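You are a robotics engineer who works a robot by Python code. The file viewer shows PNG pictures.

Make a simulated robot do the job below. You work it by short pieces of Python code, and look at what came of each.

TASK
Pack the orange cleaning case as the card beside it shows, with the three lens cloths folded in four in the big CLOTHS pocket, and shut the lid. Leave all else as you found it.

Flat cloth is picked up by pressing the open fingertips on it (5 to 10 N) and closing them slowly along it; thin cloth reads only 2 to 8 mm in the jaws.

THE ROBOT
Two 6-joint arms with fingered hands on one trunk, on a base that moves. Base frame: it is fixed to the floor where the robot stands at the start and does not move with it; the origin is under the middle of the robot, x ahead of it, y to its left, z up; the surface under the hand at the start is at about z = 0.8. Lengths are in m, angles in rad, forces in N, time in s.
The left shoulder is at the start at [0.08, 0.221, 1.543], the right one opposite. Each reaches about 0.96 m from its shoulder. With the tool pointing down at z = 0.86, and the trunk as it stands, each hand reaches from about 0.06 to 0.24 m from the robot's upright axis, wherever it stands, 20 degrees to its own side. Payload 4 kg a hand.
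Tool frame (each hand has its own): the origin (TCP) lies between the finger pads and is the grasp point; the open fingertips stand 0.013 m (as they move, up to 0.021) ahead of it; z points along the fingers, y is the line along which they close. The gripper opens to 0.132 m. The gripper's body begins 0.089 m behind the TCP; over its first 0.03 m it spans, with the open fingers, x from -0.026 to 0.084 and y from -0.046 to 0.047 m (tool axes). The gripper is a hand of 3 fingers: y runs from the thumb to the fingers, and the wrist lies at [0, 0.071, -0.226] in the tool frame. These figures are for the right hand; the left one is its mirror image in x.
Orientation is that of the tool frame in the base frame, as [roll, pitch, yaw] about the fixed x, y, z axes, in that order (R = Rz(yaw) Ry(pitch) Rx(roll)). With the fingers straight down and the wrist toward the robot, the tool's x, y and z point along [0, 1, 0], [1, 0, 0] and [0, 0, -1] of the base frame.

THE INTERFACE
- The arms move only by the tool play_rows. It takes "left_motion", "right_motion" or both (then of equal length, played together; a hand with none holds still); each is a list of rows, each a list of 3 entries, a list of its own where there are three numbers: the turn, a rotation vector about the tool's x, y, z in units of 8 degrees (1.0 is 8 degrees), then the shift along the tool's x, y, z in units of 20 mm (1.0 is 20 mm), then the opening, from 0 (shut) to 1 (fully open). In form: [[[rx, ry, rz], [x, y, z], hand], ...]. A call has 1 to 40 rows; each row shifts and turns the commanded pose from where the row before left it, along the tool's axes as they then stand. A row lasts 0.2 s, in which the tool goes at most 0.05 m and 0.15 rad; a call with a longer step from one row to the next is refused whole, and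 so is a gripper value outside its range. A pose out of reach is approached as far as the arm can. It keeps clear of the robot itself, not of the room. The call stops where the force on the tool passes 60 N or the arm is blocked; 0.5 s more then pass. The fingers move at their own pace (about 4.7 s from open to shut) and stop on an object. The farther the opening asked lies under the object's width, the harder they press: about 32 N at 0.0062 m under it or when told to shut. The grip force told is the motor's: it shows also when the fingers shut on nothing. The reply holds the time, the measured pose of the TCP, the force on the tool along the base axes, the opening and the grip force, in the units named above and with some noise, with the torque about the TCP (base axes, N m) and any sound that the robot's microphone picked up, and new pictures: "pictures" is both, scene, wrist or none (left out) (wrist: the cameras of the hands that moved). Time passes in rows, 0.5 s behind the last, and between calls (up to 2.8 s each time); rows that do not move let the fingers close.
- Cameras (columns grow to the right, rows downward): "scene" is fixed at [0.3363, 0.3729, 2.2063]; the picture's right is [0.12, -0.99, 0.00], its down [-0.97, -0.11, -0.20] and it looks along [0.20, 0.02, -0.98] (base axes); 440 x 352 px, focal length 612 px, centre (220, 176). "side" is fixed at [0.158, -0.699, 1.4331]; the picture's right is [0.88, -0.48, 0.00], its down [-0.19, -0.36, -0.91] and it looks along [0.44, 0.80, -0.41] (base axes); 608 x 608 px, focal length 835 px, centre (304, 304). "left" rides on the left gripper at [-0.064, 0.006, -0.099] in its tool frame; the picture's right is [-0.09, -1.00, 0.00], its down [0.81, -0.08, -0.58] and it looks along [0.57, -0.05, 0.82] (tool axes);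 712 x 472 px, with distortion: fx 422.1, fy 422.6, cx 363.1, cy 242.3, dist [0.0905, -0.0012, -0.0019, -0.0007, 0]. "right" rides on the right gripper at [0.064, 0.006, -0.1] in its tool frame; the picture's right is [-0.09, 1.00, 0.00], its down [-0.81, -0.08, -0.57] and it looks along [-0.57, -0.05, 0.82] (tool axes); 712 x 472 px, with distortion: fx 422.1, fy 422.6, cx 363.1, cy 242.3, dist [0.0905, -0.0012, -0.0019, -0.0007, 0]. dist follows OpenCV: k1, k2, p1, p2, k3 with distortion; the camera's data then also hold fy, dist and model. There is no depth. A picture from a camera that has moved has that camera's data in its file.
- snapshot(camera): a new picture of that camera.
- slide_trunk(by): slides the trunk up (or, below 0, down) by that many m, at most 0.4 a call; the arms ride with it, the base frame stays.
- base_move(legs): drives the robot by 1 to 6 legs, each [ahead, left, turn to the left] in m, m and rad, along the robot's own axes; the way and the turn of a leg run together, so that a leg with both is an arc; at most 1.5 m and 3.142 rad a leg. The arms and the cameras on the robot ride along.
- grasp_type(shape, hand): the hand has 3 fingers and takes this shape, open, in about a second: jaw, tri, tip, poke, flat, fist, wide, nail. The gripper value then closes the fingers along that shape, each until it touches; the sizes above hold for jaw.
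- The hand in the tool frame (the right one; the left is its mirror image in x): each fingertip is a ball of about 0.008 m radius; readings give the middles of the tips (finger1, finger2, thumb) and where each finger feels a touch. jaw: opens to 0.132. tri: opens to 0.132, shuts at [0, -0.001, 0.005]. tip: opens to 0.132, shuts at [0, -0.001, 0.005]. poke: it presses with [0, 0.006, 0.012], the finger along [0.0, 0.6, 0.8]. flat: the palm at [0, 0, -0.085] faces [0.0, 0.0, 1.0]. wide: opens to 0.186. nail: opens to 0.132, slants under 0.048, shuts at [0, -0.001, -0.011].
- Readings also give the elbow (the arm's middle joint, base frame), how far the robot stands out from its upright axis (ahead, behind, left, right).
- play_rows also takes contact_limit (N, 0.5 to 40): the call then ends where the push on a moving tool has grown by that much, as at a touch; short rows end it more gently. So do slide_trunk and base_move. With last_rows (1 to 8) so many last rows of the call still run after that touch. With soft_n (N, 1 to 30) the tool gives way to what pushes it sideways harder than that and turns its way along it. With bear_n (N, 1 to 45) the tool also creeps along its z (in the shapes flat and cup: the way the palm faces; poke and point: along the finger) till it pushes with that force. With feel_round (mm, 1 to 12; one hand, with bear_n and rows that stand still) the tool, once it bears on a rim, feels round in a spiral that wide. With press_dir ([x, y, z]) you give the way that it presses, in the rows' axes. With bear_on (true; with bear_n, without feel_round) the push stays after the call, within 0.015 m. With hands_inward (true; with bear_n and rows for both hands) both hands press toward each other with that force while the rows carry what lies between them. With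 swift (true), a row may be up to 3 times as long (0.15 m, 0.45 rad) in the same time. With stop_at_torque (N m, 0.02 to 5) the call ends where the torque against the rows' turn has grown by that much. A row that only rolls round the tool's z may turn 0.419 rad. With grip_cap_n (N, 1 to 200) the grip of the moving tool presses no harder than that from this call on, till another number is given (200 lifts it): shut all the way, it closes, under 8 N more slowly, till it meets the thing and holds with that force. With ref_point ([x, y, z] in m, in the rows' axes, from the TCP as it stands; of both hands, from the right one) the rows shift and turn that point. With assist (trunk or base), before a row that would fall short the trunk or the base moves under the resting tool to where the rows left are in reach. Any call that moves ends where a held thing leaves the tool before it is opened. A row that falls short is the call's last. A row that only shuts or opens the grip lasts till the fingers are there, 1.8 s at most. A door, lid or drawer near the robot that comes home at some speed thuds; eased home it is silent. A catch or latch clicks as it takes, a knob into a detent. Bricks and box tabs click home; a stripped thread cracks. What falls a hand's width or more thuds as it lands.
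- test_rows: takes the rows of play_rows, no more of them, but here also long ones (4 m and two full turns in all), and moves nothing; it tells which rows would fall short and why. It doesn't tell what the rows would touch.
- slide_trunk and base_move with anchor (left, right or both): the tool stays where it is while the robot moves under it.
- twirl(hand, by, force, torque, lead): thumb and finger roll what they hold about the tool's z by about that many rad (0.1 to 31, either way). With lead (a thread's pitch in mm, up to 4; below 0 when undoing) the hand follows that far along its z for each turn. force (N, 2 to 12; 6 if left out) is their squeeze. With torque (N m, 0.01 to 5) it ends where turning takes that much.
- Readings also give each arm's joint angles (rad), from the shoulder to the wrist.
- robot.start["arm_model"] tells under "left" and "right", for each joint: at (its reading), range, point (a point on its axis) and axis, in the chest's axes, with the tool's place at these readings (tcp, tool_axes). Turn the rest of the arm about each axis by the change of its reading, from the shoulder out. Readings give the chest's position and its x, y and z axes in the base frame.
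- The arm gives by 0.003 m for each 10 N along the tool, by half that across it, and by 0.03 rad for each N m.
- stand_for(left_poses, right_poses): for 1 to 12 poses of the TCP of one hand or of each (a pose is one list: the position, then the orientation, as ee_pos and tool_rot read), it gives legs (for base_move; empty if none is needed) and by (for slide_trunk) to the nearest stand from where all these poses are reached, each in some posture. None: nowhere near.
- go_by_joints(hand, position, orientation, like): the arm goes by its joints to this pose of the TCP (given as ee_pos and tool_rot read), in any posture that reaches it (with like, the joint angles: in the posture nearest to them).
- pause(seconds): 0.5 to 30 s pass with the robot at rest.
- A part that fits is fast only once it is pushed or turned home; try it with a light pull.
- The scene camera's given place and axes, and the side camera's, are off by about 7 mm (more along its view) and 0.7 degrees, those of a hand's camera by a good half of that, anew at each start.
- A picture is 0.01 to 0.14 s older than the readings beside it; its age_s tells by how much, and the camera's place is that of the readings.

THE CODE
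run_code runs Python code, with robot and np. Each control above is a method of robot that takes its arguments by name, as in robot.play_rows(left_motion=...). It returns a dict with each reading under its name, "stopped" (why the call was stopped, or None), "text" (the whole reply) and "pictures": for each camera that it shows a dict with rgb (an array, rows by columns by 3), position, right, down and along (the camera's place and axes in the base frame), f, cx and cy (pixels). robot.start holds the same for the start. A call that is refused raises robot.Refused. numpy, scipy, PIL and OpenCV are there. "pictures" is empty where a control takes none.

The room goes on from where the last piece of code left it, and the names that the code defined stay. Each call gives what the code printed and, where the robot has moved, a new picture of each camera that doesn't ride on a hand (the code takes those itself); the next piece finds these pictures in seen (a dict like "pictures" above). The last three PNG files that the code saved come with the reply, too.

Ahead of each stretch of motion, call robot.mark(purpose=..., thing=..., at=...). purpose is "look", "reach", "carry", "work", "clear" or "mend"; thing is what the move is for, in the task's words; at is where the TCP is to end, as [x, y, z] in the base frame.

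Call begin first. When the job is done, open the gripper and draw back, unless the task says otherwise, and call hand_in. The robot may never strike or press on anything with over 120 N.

Request:
begin()

```text
The code runs in /workdir/runs/start0.
t: 0.0
left_ee_pos: [0.7281, 0.2219, 1.0119]
left_tool_rot: [2.642, 0.002, 1.57]
left_contact_force: [0.0, 0.0, 0.0]
left_moment: [0.0, 0.0, 0.0]
left_gripper_width: 0.1319
left_gripper_force: 0.1
left_shape: jaw
left_fingertips: [[-0.012, 0.0745, 0.0049], [0.0121, 0.0741, 0.0051], [-0.0006, -0.0746, 0.0044]]
left_joint angles: [0.0, 0.639, 0.0, 0.988, 0.0, -1.824, 0.0]
left_elbow: [0.334, 0.221, 1.265]
right_ee_pos: [0.5627, 0.0767, 0.9867]
right_tool_rot: [-3.141, 0.003, 1.572]
right_contact_force: [0.0, 0.0, 0.0]
right_moment: [0.0, 0.0, 0.0]
right_gripper_width: 0.1319
right_gripper_force: 0.1
right_shape: jaw
right_fingertips: [[0.0125, 0.0743, 0.0044], [-0.0118, 0.0742, 0.0052], [-0.0005, -0.0752, 0.0032]]
right_joint angles: [-0.496, 0.789, 0.0, 0.627, 0.344, -2.025, 0.548]
right_elbow: [0.337, -0.082, 1.306]
trunk travel left (down, up): [-0.796, 0.044]
robot x, y, heading: [0.0017, 0.0021, 0.001]
stands out: [0.81, 0.29, 0.29, 0.32]
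chest position: [0.0055, 0.0013, 1.543]
chest axes: [[1.0, 0.0, -0.0035], [0.0, 1.0, -0.0009], [0.0035, 0.0009, 1.0]]
at 0 s; pictures: scene, side
```

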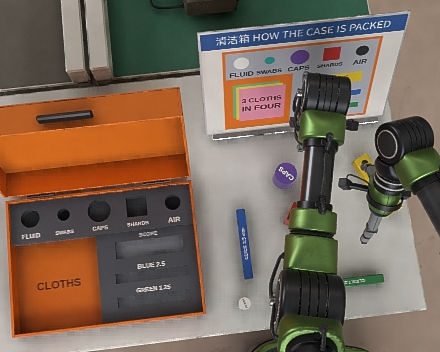

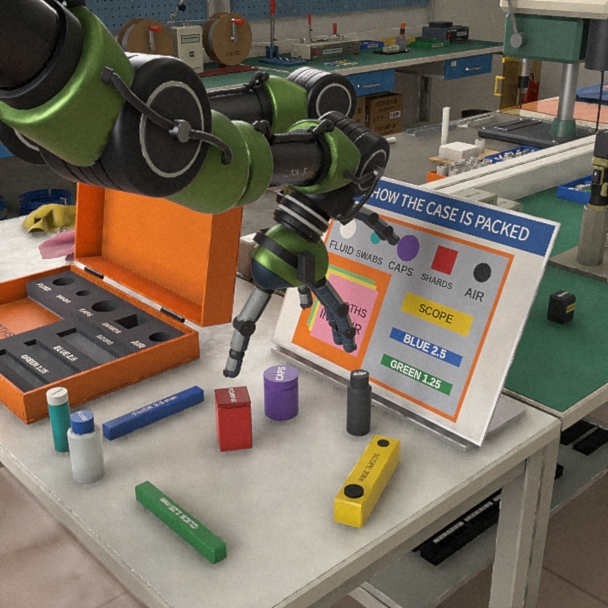

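```python
from PIL import Image
import cv2, json
print(robot.start.keys())
print(robot.start['text'])
print(robot.start['arm_model'])
S={}
for c in ['scene','side','left','right']:
    r=robot.snapshot(camera=c)
    print(r.keys())
    p=r['pictures'][c]
    S[c]=p
    print(c,{k:v for k,v in p.items() if k!='rgb'})
def save(p,name,scale=1,crop=None):
    im=Image.fromarray(p['rgb'] if isinstance(p,dict) else p)
    if crop: im=im.crop(crop)
    if scale!=1: im=im.resize((int(im.width*scale),int(im.height*scale)),Image.LANCZOS)
    im.save(name)
save(S['scene'],'scene.png',3)
save(S['left'],'left.png',1.5)
save(S['right'],'right.png',1.5)
```

```text
dict_keys(['stopped', 'text', 't', 'left_ee_pos', 'left_tool_rot', 'left_contact_force', 'left_moment', 'left_gripper_width', 'left_gripper_force', 'left_shape', 'left_fingertips', 'left_joint angles', 'left_elbow', 'right_ee_pos', 'right_tool_rot', 'right_contact_force', 'right_moment', 'right_gripper_width', 'right_gripper_force', 'right_shape', 'right_fingertips', 'right_joint angles', 'right_elbow', 'trunk travel left (down, up)', 'robot x, y, heading', 'stands out', 'chest position', 'chest axes', 'pictures', 'arm_model'])
t: 0.0
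left_ee_pos: [0.7281, 0.2219, 1.0119]
left_tool_rot: [2.642, 0.002, 1.57]
left_contact_force: [0.0, 0.0, 0.0]
left_moment: [0.0, 0.0, 0.0]
left_gripper_width: 0.1319
left_gripper_force: 0.1
left_shape: jaw
left_fingertips: [[-0.012, 0.0745, 0.0049], [0.0121, 0.0741, 0.0051], [-0.0006, -0.0746, 0.0044]]
left_joint angles: [0.0, 0.639, 0.0, 0.988, 0.0, -1.824, 0.0]
left_elbow: [0.334, 0.221, 1.265]
right_ee_pos: [0.5627, 0.0767, 0.9867]
right_tool_rot: [-3.141, 0.003, 1.572]
right_contact_force: [0.0, 0.0, 0.0]
right_moment: [0.0, 0.0, 0.0]
right_gripper_width: 0.1319
right_gripper_force: 0.1
right_shape: jaw
right_fingertips: [[0.0125, 0.0743, 0.0044], [-0.0118, 0.0742, 0.0052], [-0.0005, -0.0752, 0.0032]]
right_joint angles: [-0.496, 0.789, 0.0, 0.627, 0.344, -2.025, 0.548]
right_elbow: [0.337, -0.082, 1.306]
trunk travel left (down, up): [-0.796, 0.044]
robot x, y, heading: [0.0017, 0.0021, 0.001]
stands out: [0.81, 0.29, 0.29, 0.32]
chest position: [0.0055, 0.0013, 1.543]
chest axes: [[1.0, 0.0, -0.0035], [0.0, 1.0, -0.0009], [0.0035, 0.0009, 1.0]]
{'left': {'at': [0.00035, 0.63949, 0.0, 0.98855, 0.0, -1.82422, -0.00035], 'range': [[-1.8675, 1.8675], [-1.15192, 2.16421], [0.0, 0.0], [0.03491, 2.56563], [-2.86234, 2.86234], [-2.00713, 2.00713], [-3.00197, 3.00197]], 'point': [[0.0742, 0.2194, 0.1042], [0.0745, 0.2195, 0.0006], [0.142, 0.2196, -0.0894], [0.3298, 0.2198, -0.2767], [0.4413, 0.2199, -0.308], [0.6735, 0.2199, -0.2938], [0.6601, 0.22, -0.3625]], 'axis': [[-0.0035, -0.0009, 1.0], [0.0003, -1.0, -0.0009], [0.0, 0.0, 0.0], [0.0003, -1.0, -0.0009], [-0.9982, -0.0003, -0.0608], [0.0003, -1.0, -0.0009], [0.1914, -0.0008, 0.9815]], 'slides': [False, False, False, False, False, False, False], 'tcp': [0.7209, 0.2201, -0.5255], 'tool_axes': [[0.0, 1.0, 0.0008], [0.8749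, -0.0004, 0.4843], [0.4843, 0.0007, -0.8749]]}, 'right': {'at': [-0.4962, 0.78819, 0.0, 0.62588, 0.34296, -2.02423, 0.54838], 'range': [[-1.8675, 1.8675], [-1.15192, 2.16421], [0.0, 0.0], [0.03491, 2.56563], [-2.86234, 2.86234], [-2.00713, 2.00713], [-3.00197, 3.00197]], 'point': [[0.0742, -0.2223, 0.1038], [0.0745, -0.2222, 0.0002], [0.145, -0.1841, -0.0788], [0.3327, -0.0826, -0.2363], [0.4228, -0.034, -0.2905], [0.6249, 0.0754, -0.326], [0.5803, 0.0753, -0.3799]], 'axis': [[0.0035, 0.0009, -1.0], [0.4761, -0.8794, 0.0009], [0.0, 0.0, 0.0], [0.4761, -0.8794, 0.0009], [0.8692, 0.4704, -0.1526], [0.4034, -0.8529, -0.3315], [-0.6379, -0.0023, -0.7701]], 'slides': [False, False, False, False, False, False, False], 'tcp': [0.5556, 0.075, -0.552], 'tool_axes': [[-0.0023, 1.0, -0.0012], [1.0, 0.0023, 0.0064], [0.0064, -0.0012, -1.0]]}}
dict_keys(['stopped', 'text', 'taken', 'pictures'])
scene {'position': array([0.3363, 0.3729, 2.2063]), 'right': array([ 0.116 , -0.9933,  0.    ]), 'down': array([-0.973 , -0.1136, -0.201 ]), 'along': array([ 0.1997,  0.0233, -0.9796]), 'f': 612.2, 'cx': 220.0, 'cy': 176.0, 'age_s': 0.032}
dict_keys(['stopped', 'text', 'taken', 'pictures'])
side {'position': array([ 0.158 , -0.699 ,  1.4331]), 'right': array([ 0.8792, -0.4765,  0.    ]), 'down': array([-0.1932, -0.3564, -0.9141]), 'along': array([ 0.4356,  0.8037, -0.4054]), 'f': 835.2, 'cx': 304.0, 'cy': 304.0, 'age_s': 0.023}
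dict_keys(['stopped', 'text', 'taken', 'pictures'])
left {'position': array([0.6854, 0.1566, 1.1022]), 'right': array([-0.875 , -0.0918, -0.4753]), 'down': array([-0.3403,  0.8148,  0.4694]), 'along': array([ 0.3441,  0.5726, -0.7441]), 'f': 422.1, 'cx': 363.1, 'cy': 242.3, 'fy': 422.6, 'dist': array([ 0.0905, -0.0012, -0.0019, -0.0007,  0.    ]), 'model': 'radial', 'age_s': 0.04}
dict_keys(['stopped', 'text', 'taken', 'pictures'])
right {'position': array([0.5676, 0.1408, 1.0858]), 'right': array([ 0.9958, -0.0914, -0.0015]), 'down': array([-0.0739, -0.8137,  0.5765]), 'along': array([-0.054 , -0.574 , -0.8171]), 'f': 422.1, 'cx': 363.1, 'cy': 242.3, 'fy': 422.6, 'dist': array([ 0.0905, -0.0012, -0.0019, -0.0007,  0.    ]), 'model': 'radial', 'age_s': 0.036}
at 0 s; pictures: scene.png, left.png, right.png
```

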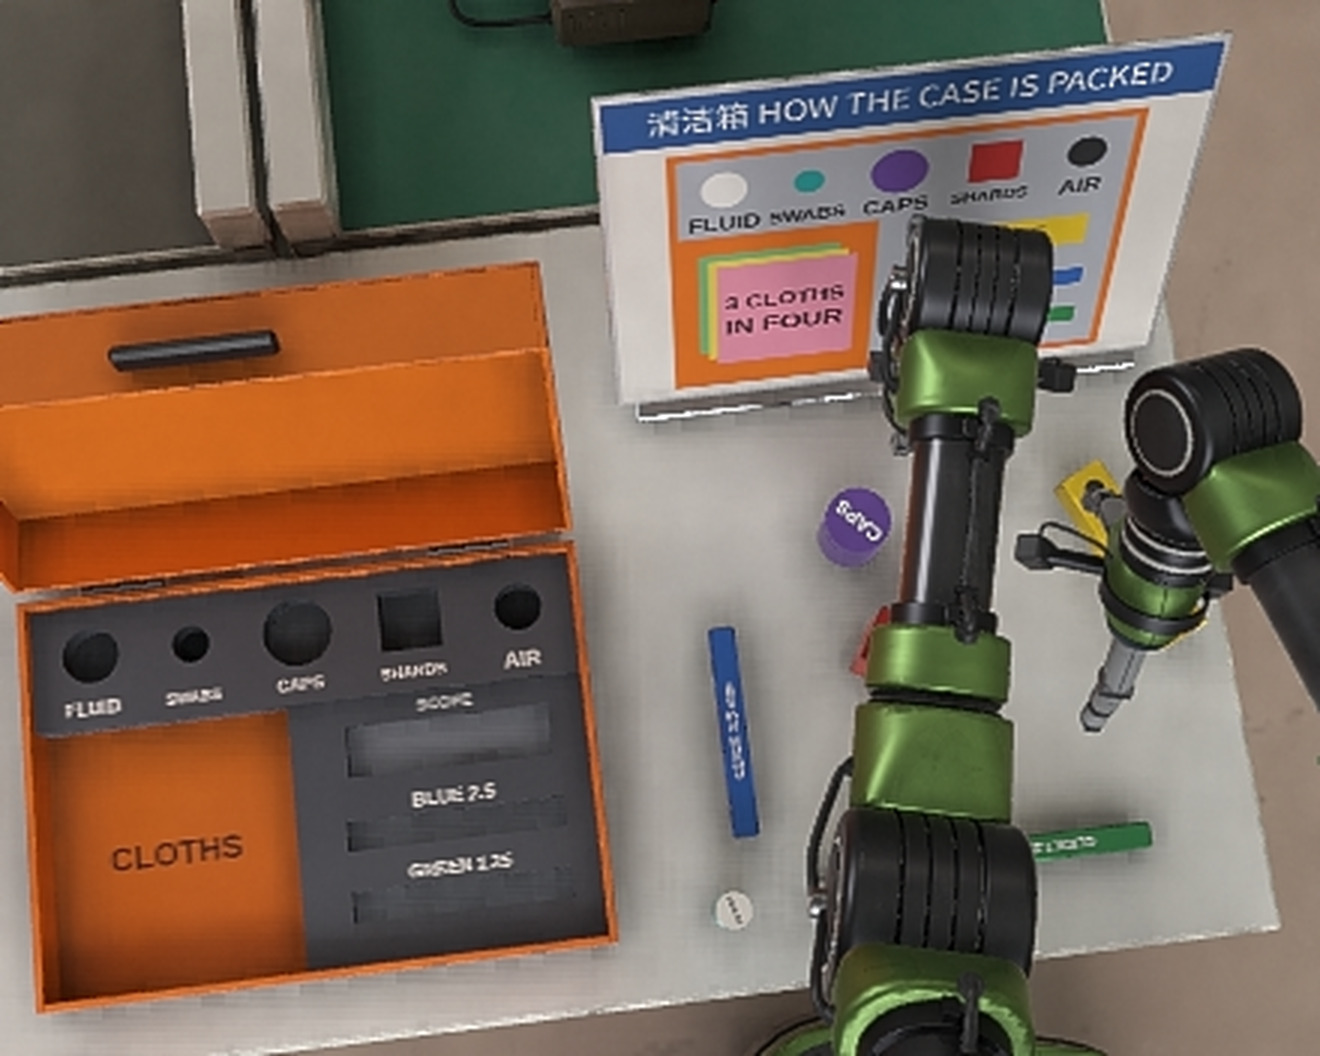

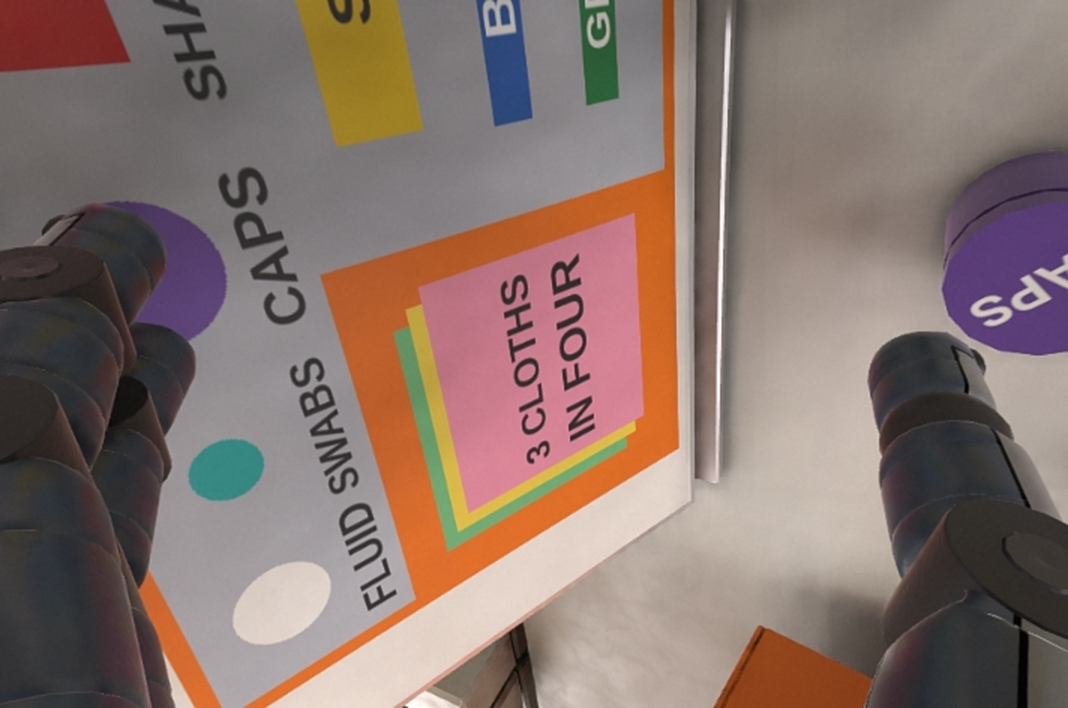

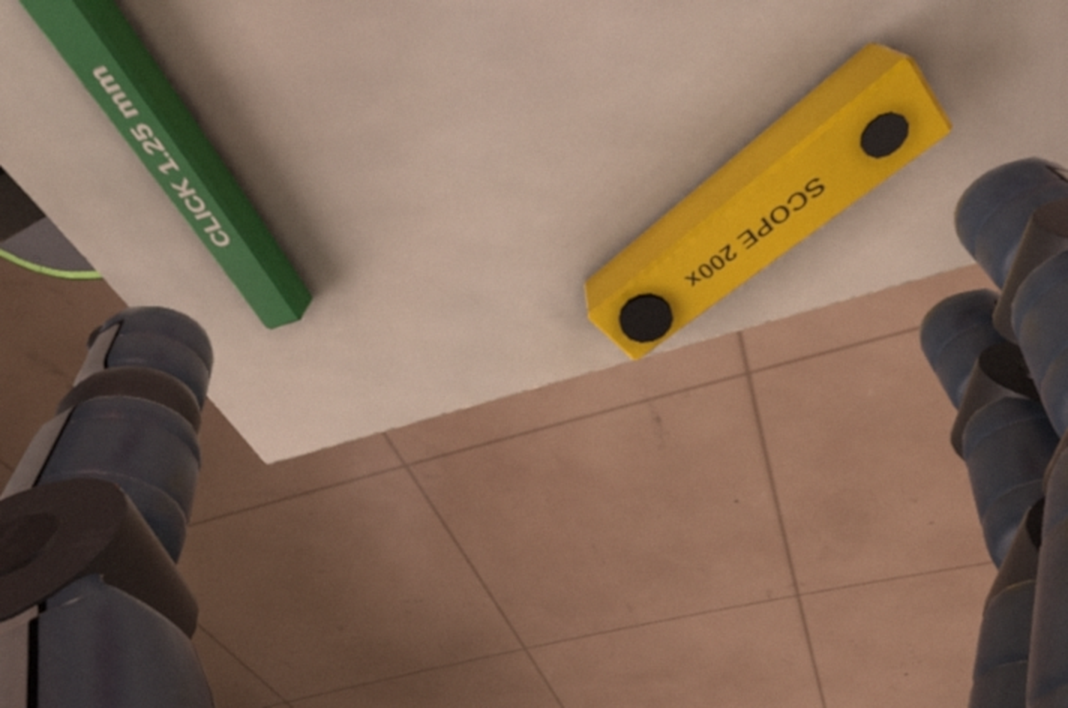

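```python
save(S['side'],'side.png',2.2)
save(S['side'],'side_a.png',5,(0,170,260,440))
save(S['side'],'side_b.png',3.2,(20,330,440,600))
```

```text
at 0 s; pictures: side.png, side_a.png, side_b.png
```

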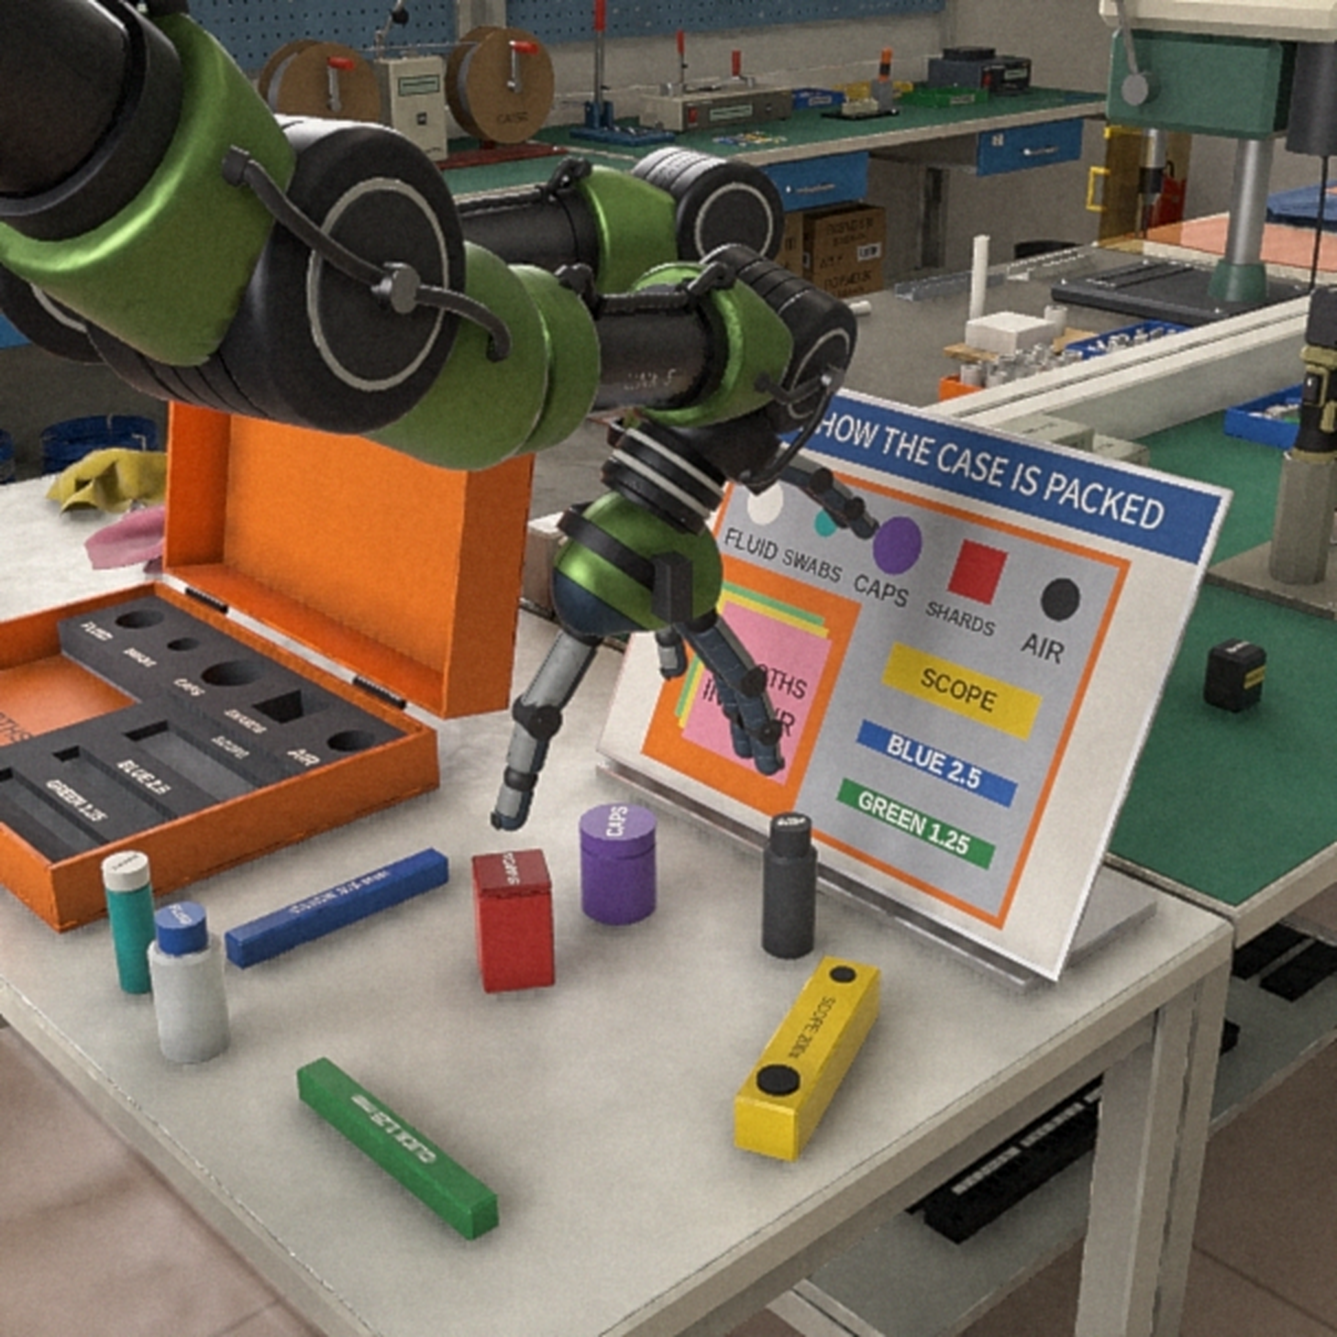

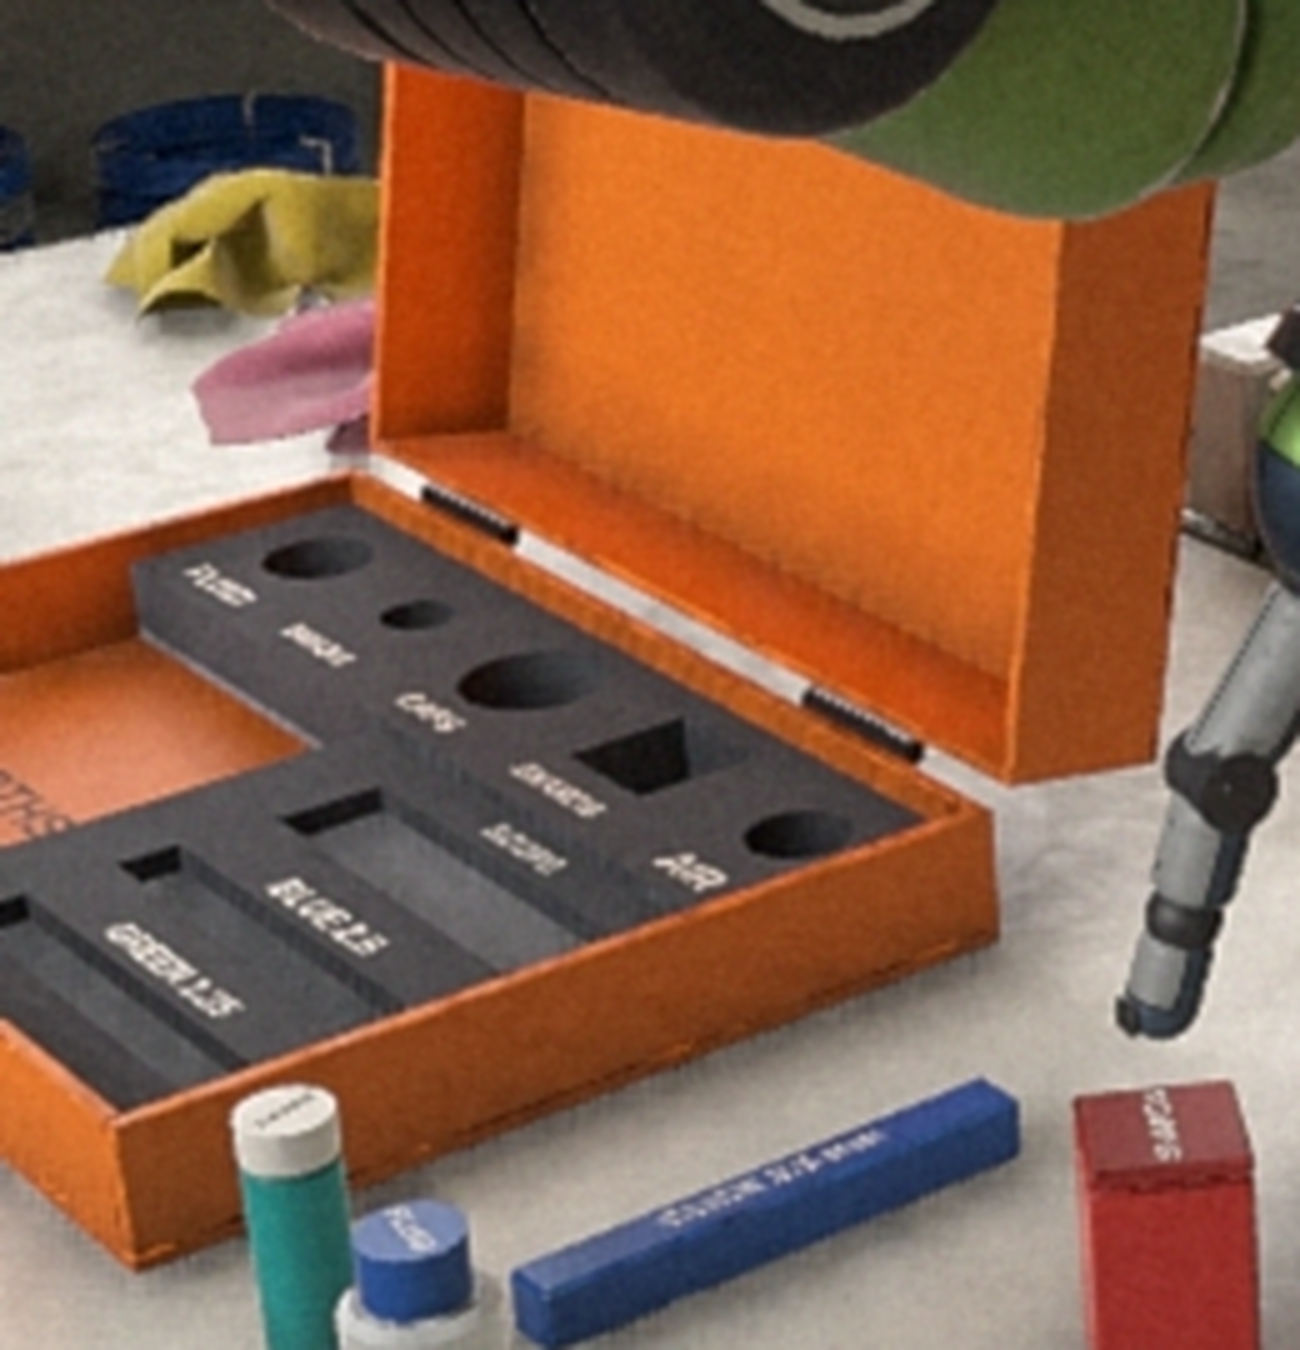

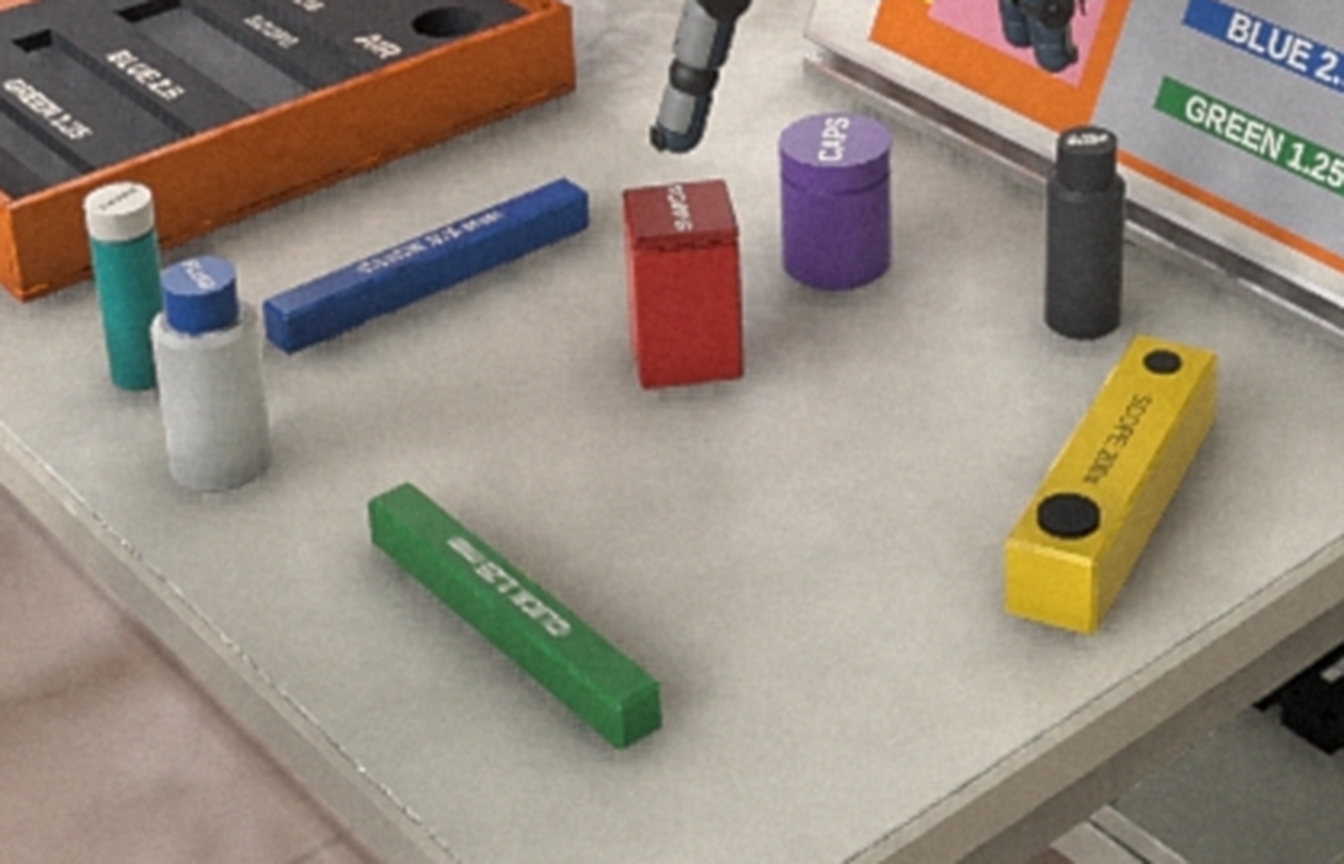

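```python
from scipy.spatial.transform import Rotation as Rot
np.set_printoptions(precision=4,suppress=True,linewidth=160)
def Kd(p):
    K=np.array([[p['f'],0,p['cx']],[0,p.get('fy',p['f']),p['cy']],[0,0,1.]])
    return K,np.array(p.get('dist',np.zeros(5)),float)
def Rc(p):
    M=np.stack([p['right'],p['down'],p['along']],1)
    U,_,V=np.linalg.svd(M); return U@V
def ray(p,u,v):
    K,d=Kd(p)
    x=cv2.undistortPoints(np.array([[[u,v]]],float),K,d)[0,0]
    w=Rc(p)@np.array([x[0],x[1],1.]); return np.array(p['position']),w/np.linalg.norm(w)
def onz(p,u,v,z):
    o,w=ray(p,u,v); return o+w*(z-o[2])/w[2]
def proj(p,X):
    X=np.atleast_2d(np.array(X,float)); K,d=Kd(p)
    c=(X-p['position'])@Rc(p)
    return cv2.projectPoints(c,np.zeros(3),np.zeros(3),K,d)[0][:,0]
def tri(*obs):
    A=np.zeros((3,3));b=np.zeros(3);rs=[]
    for p,u,v in obs:
        o,w=ray(p,u,v);P=np.eye(3)-np.outer(w,w);A+=P;b+=P@o;rs.append((o,P))
    X=np.linalg.solve(A,b); return X,[round(float(np.linalg.norm(P@(X-o))),4) for o,P in rs]
def avg(c,n=8):
    ps=[robot.snapshot(camera=c)['pictures'][c] for i in range(n)]
    p=dict(ps[-1]); p['rgb']=np.mean([q['rgb'].astype(float) for q in ps],0).round().astype(np.uint8); return p
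for c in S: S[c]=avg(c)
sc,sd,R0,L0=S['scene'],S['side'],S['right'],S['left']
for n,a,b in [('FR',(617/3,943/3),(24.4,396)),('BR',(575/3,541/3),(198.6,331.6)),('BL',(18/3,605/3),(70.6,265.4)),
  ('fluidhole',(91/3,657/3),(318/5,170+557/5)),('airhole',(518/3,607/3),(800/5,170+835/5)),('swabtop',(733/3,910/3),(20+118/3.2,330+198/3.2)),
  ('capstop',(858/3,519/3),(20+835/3.2,330+139/3.2)),('cardTR',(1230/3,35/3),(1231/2.2,490/2.2))]:
    print(n,tri((sc,*a),(sd,*b)))
print('tablecorner',tri((sc,1280/3,928/3),(R0,270/1.5,463/1.5)))
print('scope dot1',tri((sd,20+1068/3.2,330+514/3.2),(R0,646/1.5,319/1.5)))
print('scope dot2',tri((sd,20+1162/3.2,330+360/3.2),(R0,884/1.5,135/1.5)))
print('green corner',tri((sd,20+622/3.2,330+708/3.2),(R0,270/1.5,328/1.5)))
print('yellow',onz(sd,250/5,170+260/5,.81),'pink',onz(sd,300/5,170+390/5,.81), onz(sd,0,170+255/5,.8))
save(sc,'scene.png',4,(0,70,240,352))
save(sd,'side_b.png',3.2,(20,330,440,600))
```

```text
FR (array([0.3032, 0.4013, 0.8302]), [0.0023, 0.0023])
BR (array([0.5962, 0.469 , 0.836 ]), [0.0019, 0.0019])
BL (array([0.4947, 0.8834, 0.8302]), [0.0065, 0.0065])
fluidhole (array([0.464 , 0.8234, 0.8232]), [0.0052, 0.0052])
airhole (array([0.5426, 0.5068, 0.8224]), [0.0022, 0.0022])
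swabtop (array([0.3357, 0.3213, 0.8687]), [0.0032, 0.0032])
capstop (array([0.6377, 0.2573, 0.8483]), [0.0004, 0.0004])
cardTR (array([0.9443, 0.0607, 1.0843]), [0.0059, 0.0059])
tablecorner (array([ 0.38  , -0.0945,  0.8145]), [0.0114, 0.0114])
scope dot1 (array([ 0.598 , -0.0146,  0.8334]), [0.0022, 0.0022])
scope dot2 (array([0.6867, 0.0571, 0.8317]), [0.0024, 0.0024])
green corner (array([ 0.417 , -0.0152,  0.8163]), [0.0002, 0.0002])
yellow [0.5275 1.2426 0.81  ] pink [0.5051 1.0516 0.81  ] [0.4293 1.3389 0.8   ]
at 0 s; pictures: scene.png, side_b.png
```

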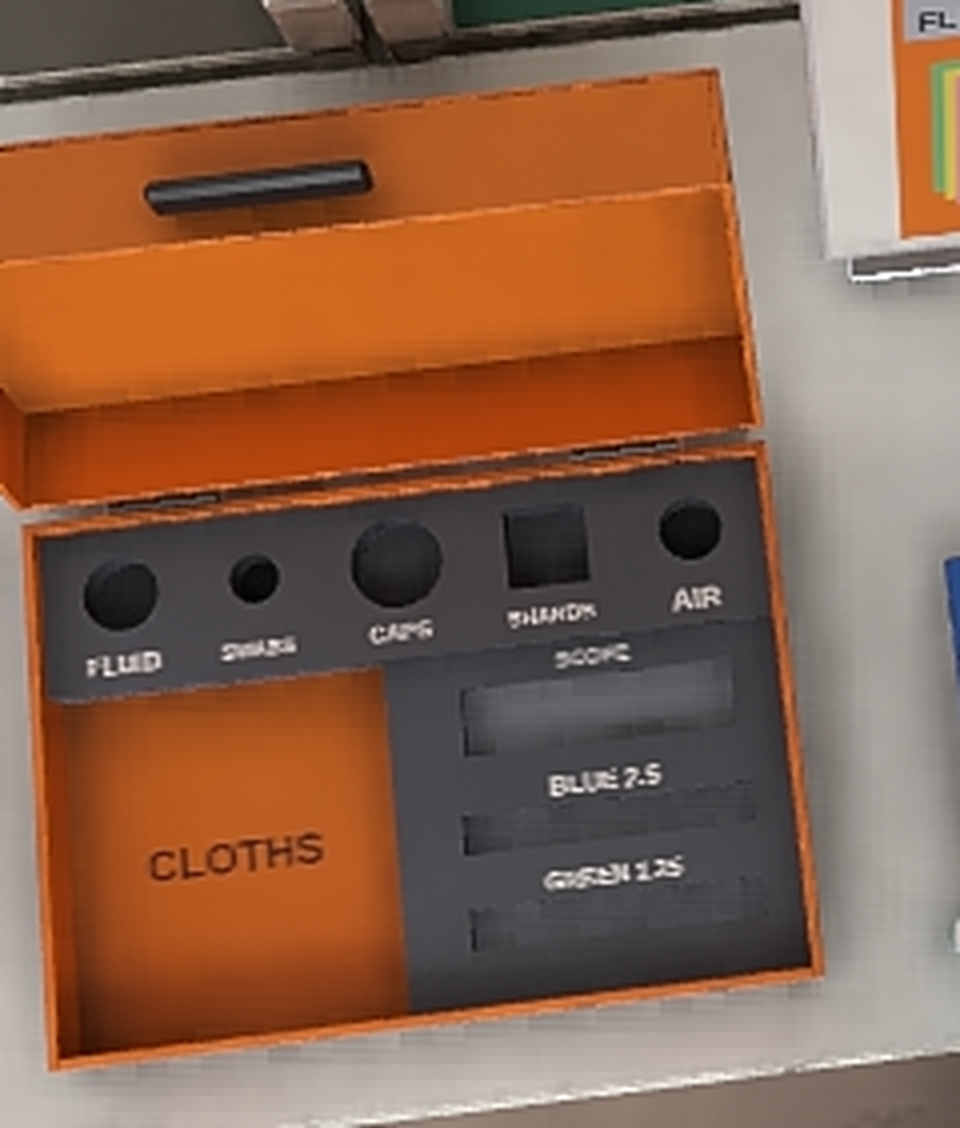

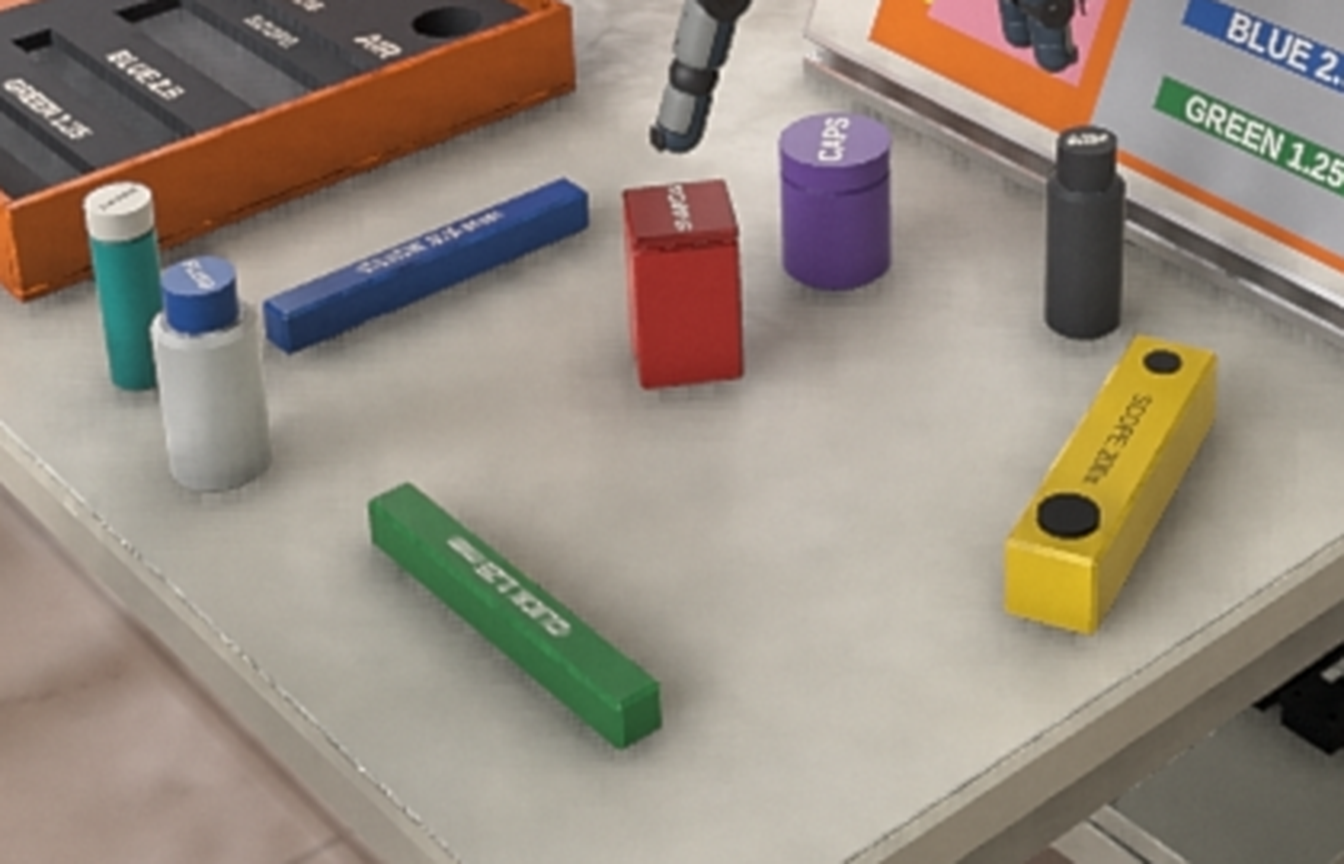

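```python
from scipy.optimize import least_squares
AM=robot.start['arm_model']
ST=dict(robot.start)
def Rm(rpy): return Rot.from_euler('xyz',rpy).as_matrix()
def rpy(R): return Rot.from_matrix(R).as_euler('xyz')
def fk_chest(h,q,pts=False):
    m=AM[h]; R=np.eye(3); t=np.zeros(3); P=[]
    for i in range(7):
        a=np.array(m['axis'][i]); p=np.array(m['point'][i]); P.append(R@p+t)
        if np.linalg.norm(a)<.5: continue
        Ri=Rot.from_rotvec(a/np.linalg.norm(a)*(q[i]-m['at'][i])).as_matrix()
        t=t+R@(p-Ri@p); R=R@Ri
    T=np.array(m['tool_axes']).T
    if pts: return R@np.array(m['tcp'])+t,R@T,np.array(P)
    return R@np.array(m['tcp'])+t,R@T
def chest(st=None,base=None,z=None):
    st=st or ST
    if base is None: 
        c=np.array(st['chest position']); A=np.array(st['chest axes']).T
        if z is not None: c=c.copy(); c[2]=z
        return c,A
    return np.array([base[0],base[1],z]),Rot.from_euler('z',base[2]).as_matrix()
idx=[0,1,3,4,5,6]
def ik(h,p,R,q0,ch=None):
    c,A=ch or chest(); pc=A.T@(np.array(p)-c); Rl=A.T@R
    def f(x):
        q=np.zeros(7);q[idx]=x; a,b=fk_chest(h,q)
        return np.r_[a-pc,0.2*Rot.from_matrix(b@Rl.T).as_rotvec()]
    r=least_squares(f,np.array(q0)[idx],method='lm'); q=np.zeros(7);q[idx]=r.x
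    rg=np.array(AM[h]['range']); mg=np.min(np.minimum(q-rg[:,0],rg[:,1]-q)[idx])
    return q,np.linalg.norm(r.fun),mg
def Rd(yaw_deg,tilt_deg=0,tdir_deg=None):
    # fingers down, tool y along heading yaw; tilt: fingers lean toward heading tdir
    a=np.radians(yaw_deg); y=np.array([np.cos(a),np.sin(a),0]); z=np.array([0,0,-1.]); R=np.stack([np.cross(y,z),y,z],1)
    if tilt_deg:
        b=np.radians(yaw_deg if tdir_deg is None else tdir_deg); d=np.array([np.cos(b),np.sin(b),0])
        R=Rot.from_rotvec(np.cross(z,d)*np.radians(tilt_deg)).as_matrix()@R
    return R
for h in ['left','right']:
    a,b=fk_chest(h,ST[h+'_joint angles']); c,A=chest(); print(A@a+c, rpy(A@b))
for h in ['left','right']:
  for zc in [1.543,1.4,1.3]:
    print(h,zc)
    for sgn in [1,-1]:
        q=np.array(ST[h+'_joint angles']); s=''
        for yaw in range(0,200,20):
            q,e,mg=ik(h,[0.55,0.221 if h=='left' else -0.221,0.86],Rd(sgn*yaw),q,chest(z=zc))
            s+=f'{sgn*yaw}:{e:.3f}/{mg:.2f} '
        print(s,q)
```

```text
[0.7242 0.2207 1.0143] [2.6403 0.     1.5708]
[0.5597 0.0763 0.9898] [3.1381 0.0003 1.5733]
left 1.543
0:0.000/0.13 20:0.000/0.14 40:0.000/0.19 60:0.000/0.28 80:0.000/0.42 100:0.000/0.61 120:0.000/0.81 140:0.000/0.90 160:0.000/0.44 180:0.000/-0.14  [ 0.0005  0.0753  0.      1.3522  0.0004 -0.7294  3.1409]
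0:0.000/0.13 -20:0.000/0.14 -40:0.000/0.19 -60:0.000/0.28 -80:0.000/0.42 -100:0.000/0.61 -120:0.000/0.81 -140:0.000/0.89 -160:0.000/0.44 -180:0.000/-0.14  [ 0.0005  0.0753  0.      1.3522  0.0004 -0.7294 -3.1422]
left 1.4
0:0.000/-0.39 20:0.000/-0.36 40:0.000/-0.26 60:0.000/-0.11 80:0.000/0.07 100:0.000/0.27 120:0.000/0.48 140:0.000/0.66 160:0.000/0.28 180:0.000/-0.14  [ 0.0005  0.0587  0.      1.7908  0.0003 -1.1515  3.1411]
0:0.000/-0.39 -20:0.000/-0.36 -40:0.000/-0.26 -60:0.000/-0.11 -80:0.000/0.07 -100:0.000/0.27 -120:0.000/0.48 -140:0.000/0.66 -160:0.000/0.28 -180:0.000/-0.14  [ 0.0005  0.0587  0.      1.7908  0.0003 -1.1515 -3.1421]
left 1.3
0:0.000/-0.66 20:0.000/-0.61 40:0.000/-0.48 60:0.000/-0.31 80:0.000/-0.12 100:0.000/0.07 120:0.000/0.25 140:0.000/0.41 160:0.000/0.21 180:0.000/-0.14  [ 0.0005  0.1407  0.      1.9963  0.0003 -1.439   3.1412]
0:0.000/-0.66 -20:0.000/-0.61 -40:0.000/-0.48 -60:0.000/-0.31 -80:0.000/-0.12 -100:0.000/0.07 -120:0.000/0.25 -140:0.000/0.41 -160:0.000/0.20 -180:0.000/-0.14  [ 0.0005  0.1407  0.      1.9963  0.0003 -1.439  -3.142 ]
right 1.543
0:0.000/0.13 20:0.000/0.14 40:0.000/0.19 60:0.000/0.28 80:0.000/0.42 100:0.000/0.61 120:0.000/0.81 140:0.000/0.90 160:0.000/0.44 180:0.000/-0.14  [ 0.0003  0.0755  0.      1.3515  0.0001 -0.7289 -3.1418]
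0:0.000/0.13 -20:0.000/0.14 -40:0.000/0.19 -60:0.000/0.28 -80:0.000/0.42 -100:0.000/0.61 -120:0.000/0.81 -140:0.000/0.90 -160:0.000/0.44 -180:0.000/-0.14  [ 0.0003  0.0755  0.      1.3515  0.0001 -0.7289  3.1413]
right 1.4
0:0.000/-0.39 20:0.000/-0.36 40:0.000/-0.26 60:0.000/-0.11 80:0.000/0.07 100:0.000/0.27 120:0.000/0.48 140:0.000/0.66 160:0.000/0.28 180:0.000/-0.14  [ 0.0003  0.0588  0.      1.7904  0.0001 -1.1511 -3.1418]
0:0.000/-0.39 -20:0.000/-0.36 -40:0.000/-0.26 -60:0.000/-0.11 -80:0.000/0.07 -100:0.000/0.27 -120:0.000/0.48 -140:0.000/0.66 -160:0.000/0.28 -180:0.000/-0.14  [ 0.0003  0.0588  0.      1.7904  0.0001 -1.1511  3.1414]
right 1.3
0:0.000/-0.66 20:0.000/-0.61 40:0.000/-0.48 60:0.000/-0.31 80:0.000/-0.12 100:0.000/0.07 120:0.000/0.25 140:0.000/0.41 160:0.000/0.20 180:0.000/-0.14  [ 0.0004  0.1407  0.      1.9961  0.0001 -1.4387 -3.1418]
0:0.000/-0.66 -20:0.000/-0.61 -40:0.000/-0.48 -60:0.000/-0.31 -80:0.000/-0.12 -100:0.000/0.07 -120:0.000/0.25 -140:0.000/0.41 -160:0.000/0.21 -180:0.000/-0.14  [ 0.0004  0.1407  0.      1.9961  0.0001 -1.4387  3.1414]
at 0 s; pictures: none, as the robot has not moved
```

```python
from PIL import ImageDraw
def tips(h,st=None):
    st=st or ST; return np.array(st[h+'_ee_pos'])+np.array(st[h+'_fingertips'])@Rm(st[h+'_tool_rot']).T
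def show(p,name,scale=1,crop=None,pts=None,lines=None,balls=None,gamma=1,grid=0):
    a=p['rgb']
    if gamma!=1: a=(255*(a/255.)**gamma).astype(np.uint8)
    im=Image.fromarray(a); crop=crop or (0,0,im.width,im.height); im=im.crop(crop)
    im=im.resize((int(im.width*scale),int(im.height*scale)),Image.LANCZOS); d=ImageDraw.Draw(im)
    f=lambda uv:(np.atleast_2d(uv)-crop[:2])*scale
    if grid:
        for u in range((crop[0]//grid+1)*grid,crop[2],grid):
            x=(u-crop[0])*scale; d.line([x,0,x,8],fill='yellow'); d.text((x+2,8),str(u),fill='yellow')
        for v in range((crop[1]//grid+1)*grid,crop[3],grid):
            y=(v-crop[1])*scale; d.line([0,y,8,y],fill='yellow'); d.text((10,y-4),str(v),fill='yellow')
    if pts is not None:
        for x,y in f(proj(p,pts)): d.line([x-5,y,x+5,y],fill='lime'); d.line([x,y-5,x,y+5],fill='lime')
    for L in lines or []:
        d.line([tuple(q) for q in f(proj(p,L))],fill='cyan')
    if balls is not None:
        for X in balls:
            x,y=f(proj(p,X))[0]; r=0.008*p['f']/((X-p['position'])@p['along'])*scale
            d.ellipse([x-r,y-r,x+r,y+r],outline='lime')
    if name: im.save(name)
    return im
show(sd,'a.png',5,(200,190,440,400),balls=np.r_[tips('right'),tips('left')],gamma=.7)
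show(R0,'b.png',2,balls=tips('right'),gamma=.7)
show(sc,'c.png',6,(250,130,440,330),balls=np.r_[tips('right'),tips('left')],gamma=.7)
```

```text
at 0 s; pictures: a.png, b.png, c.png
```

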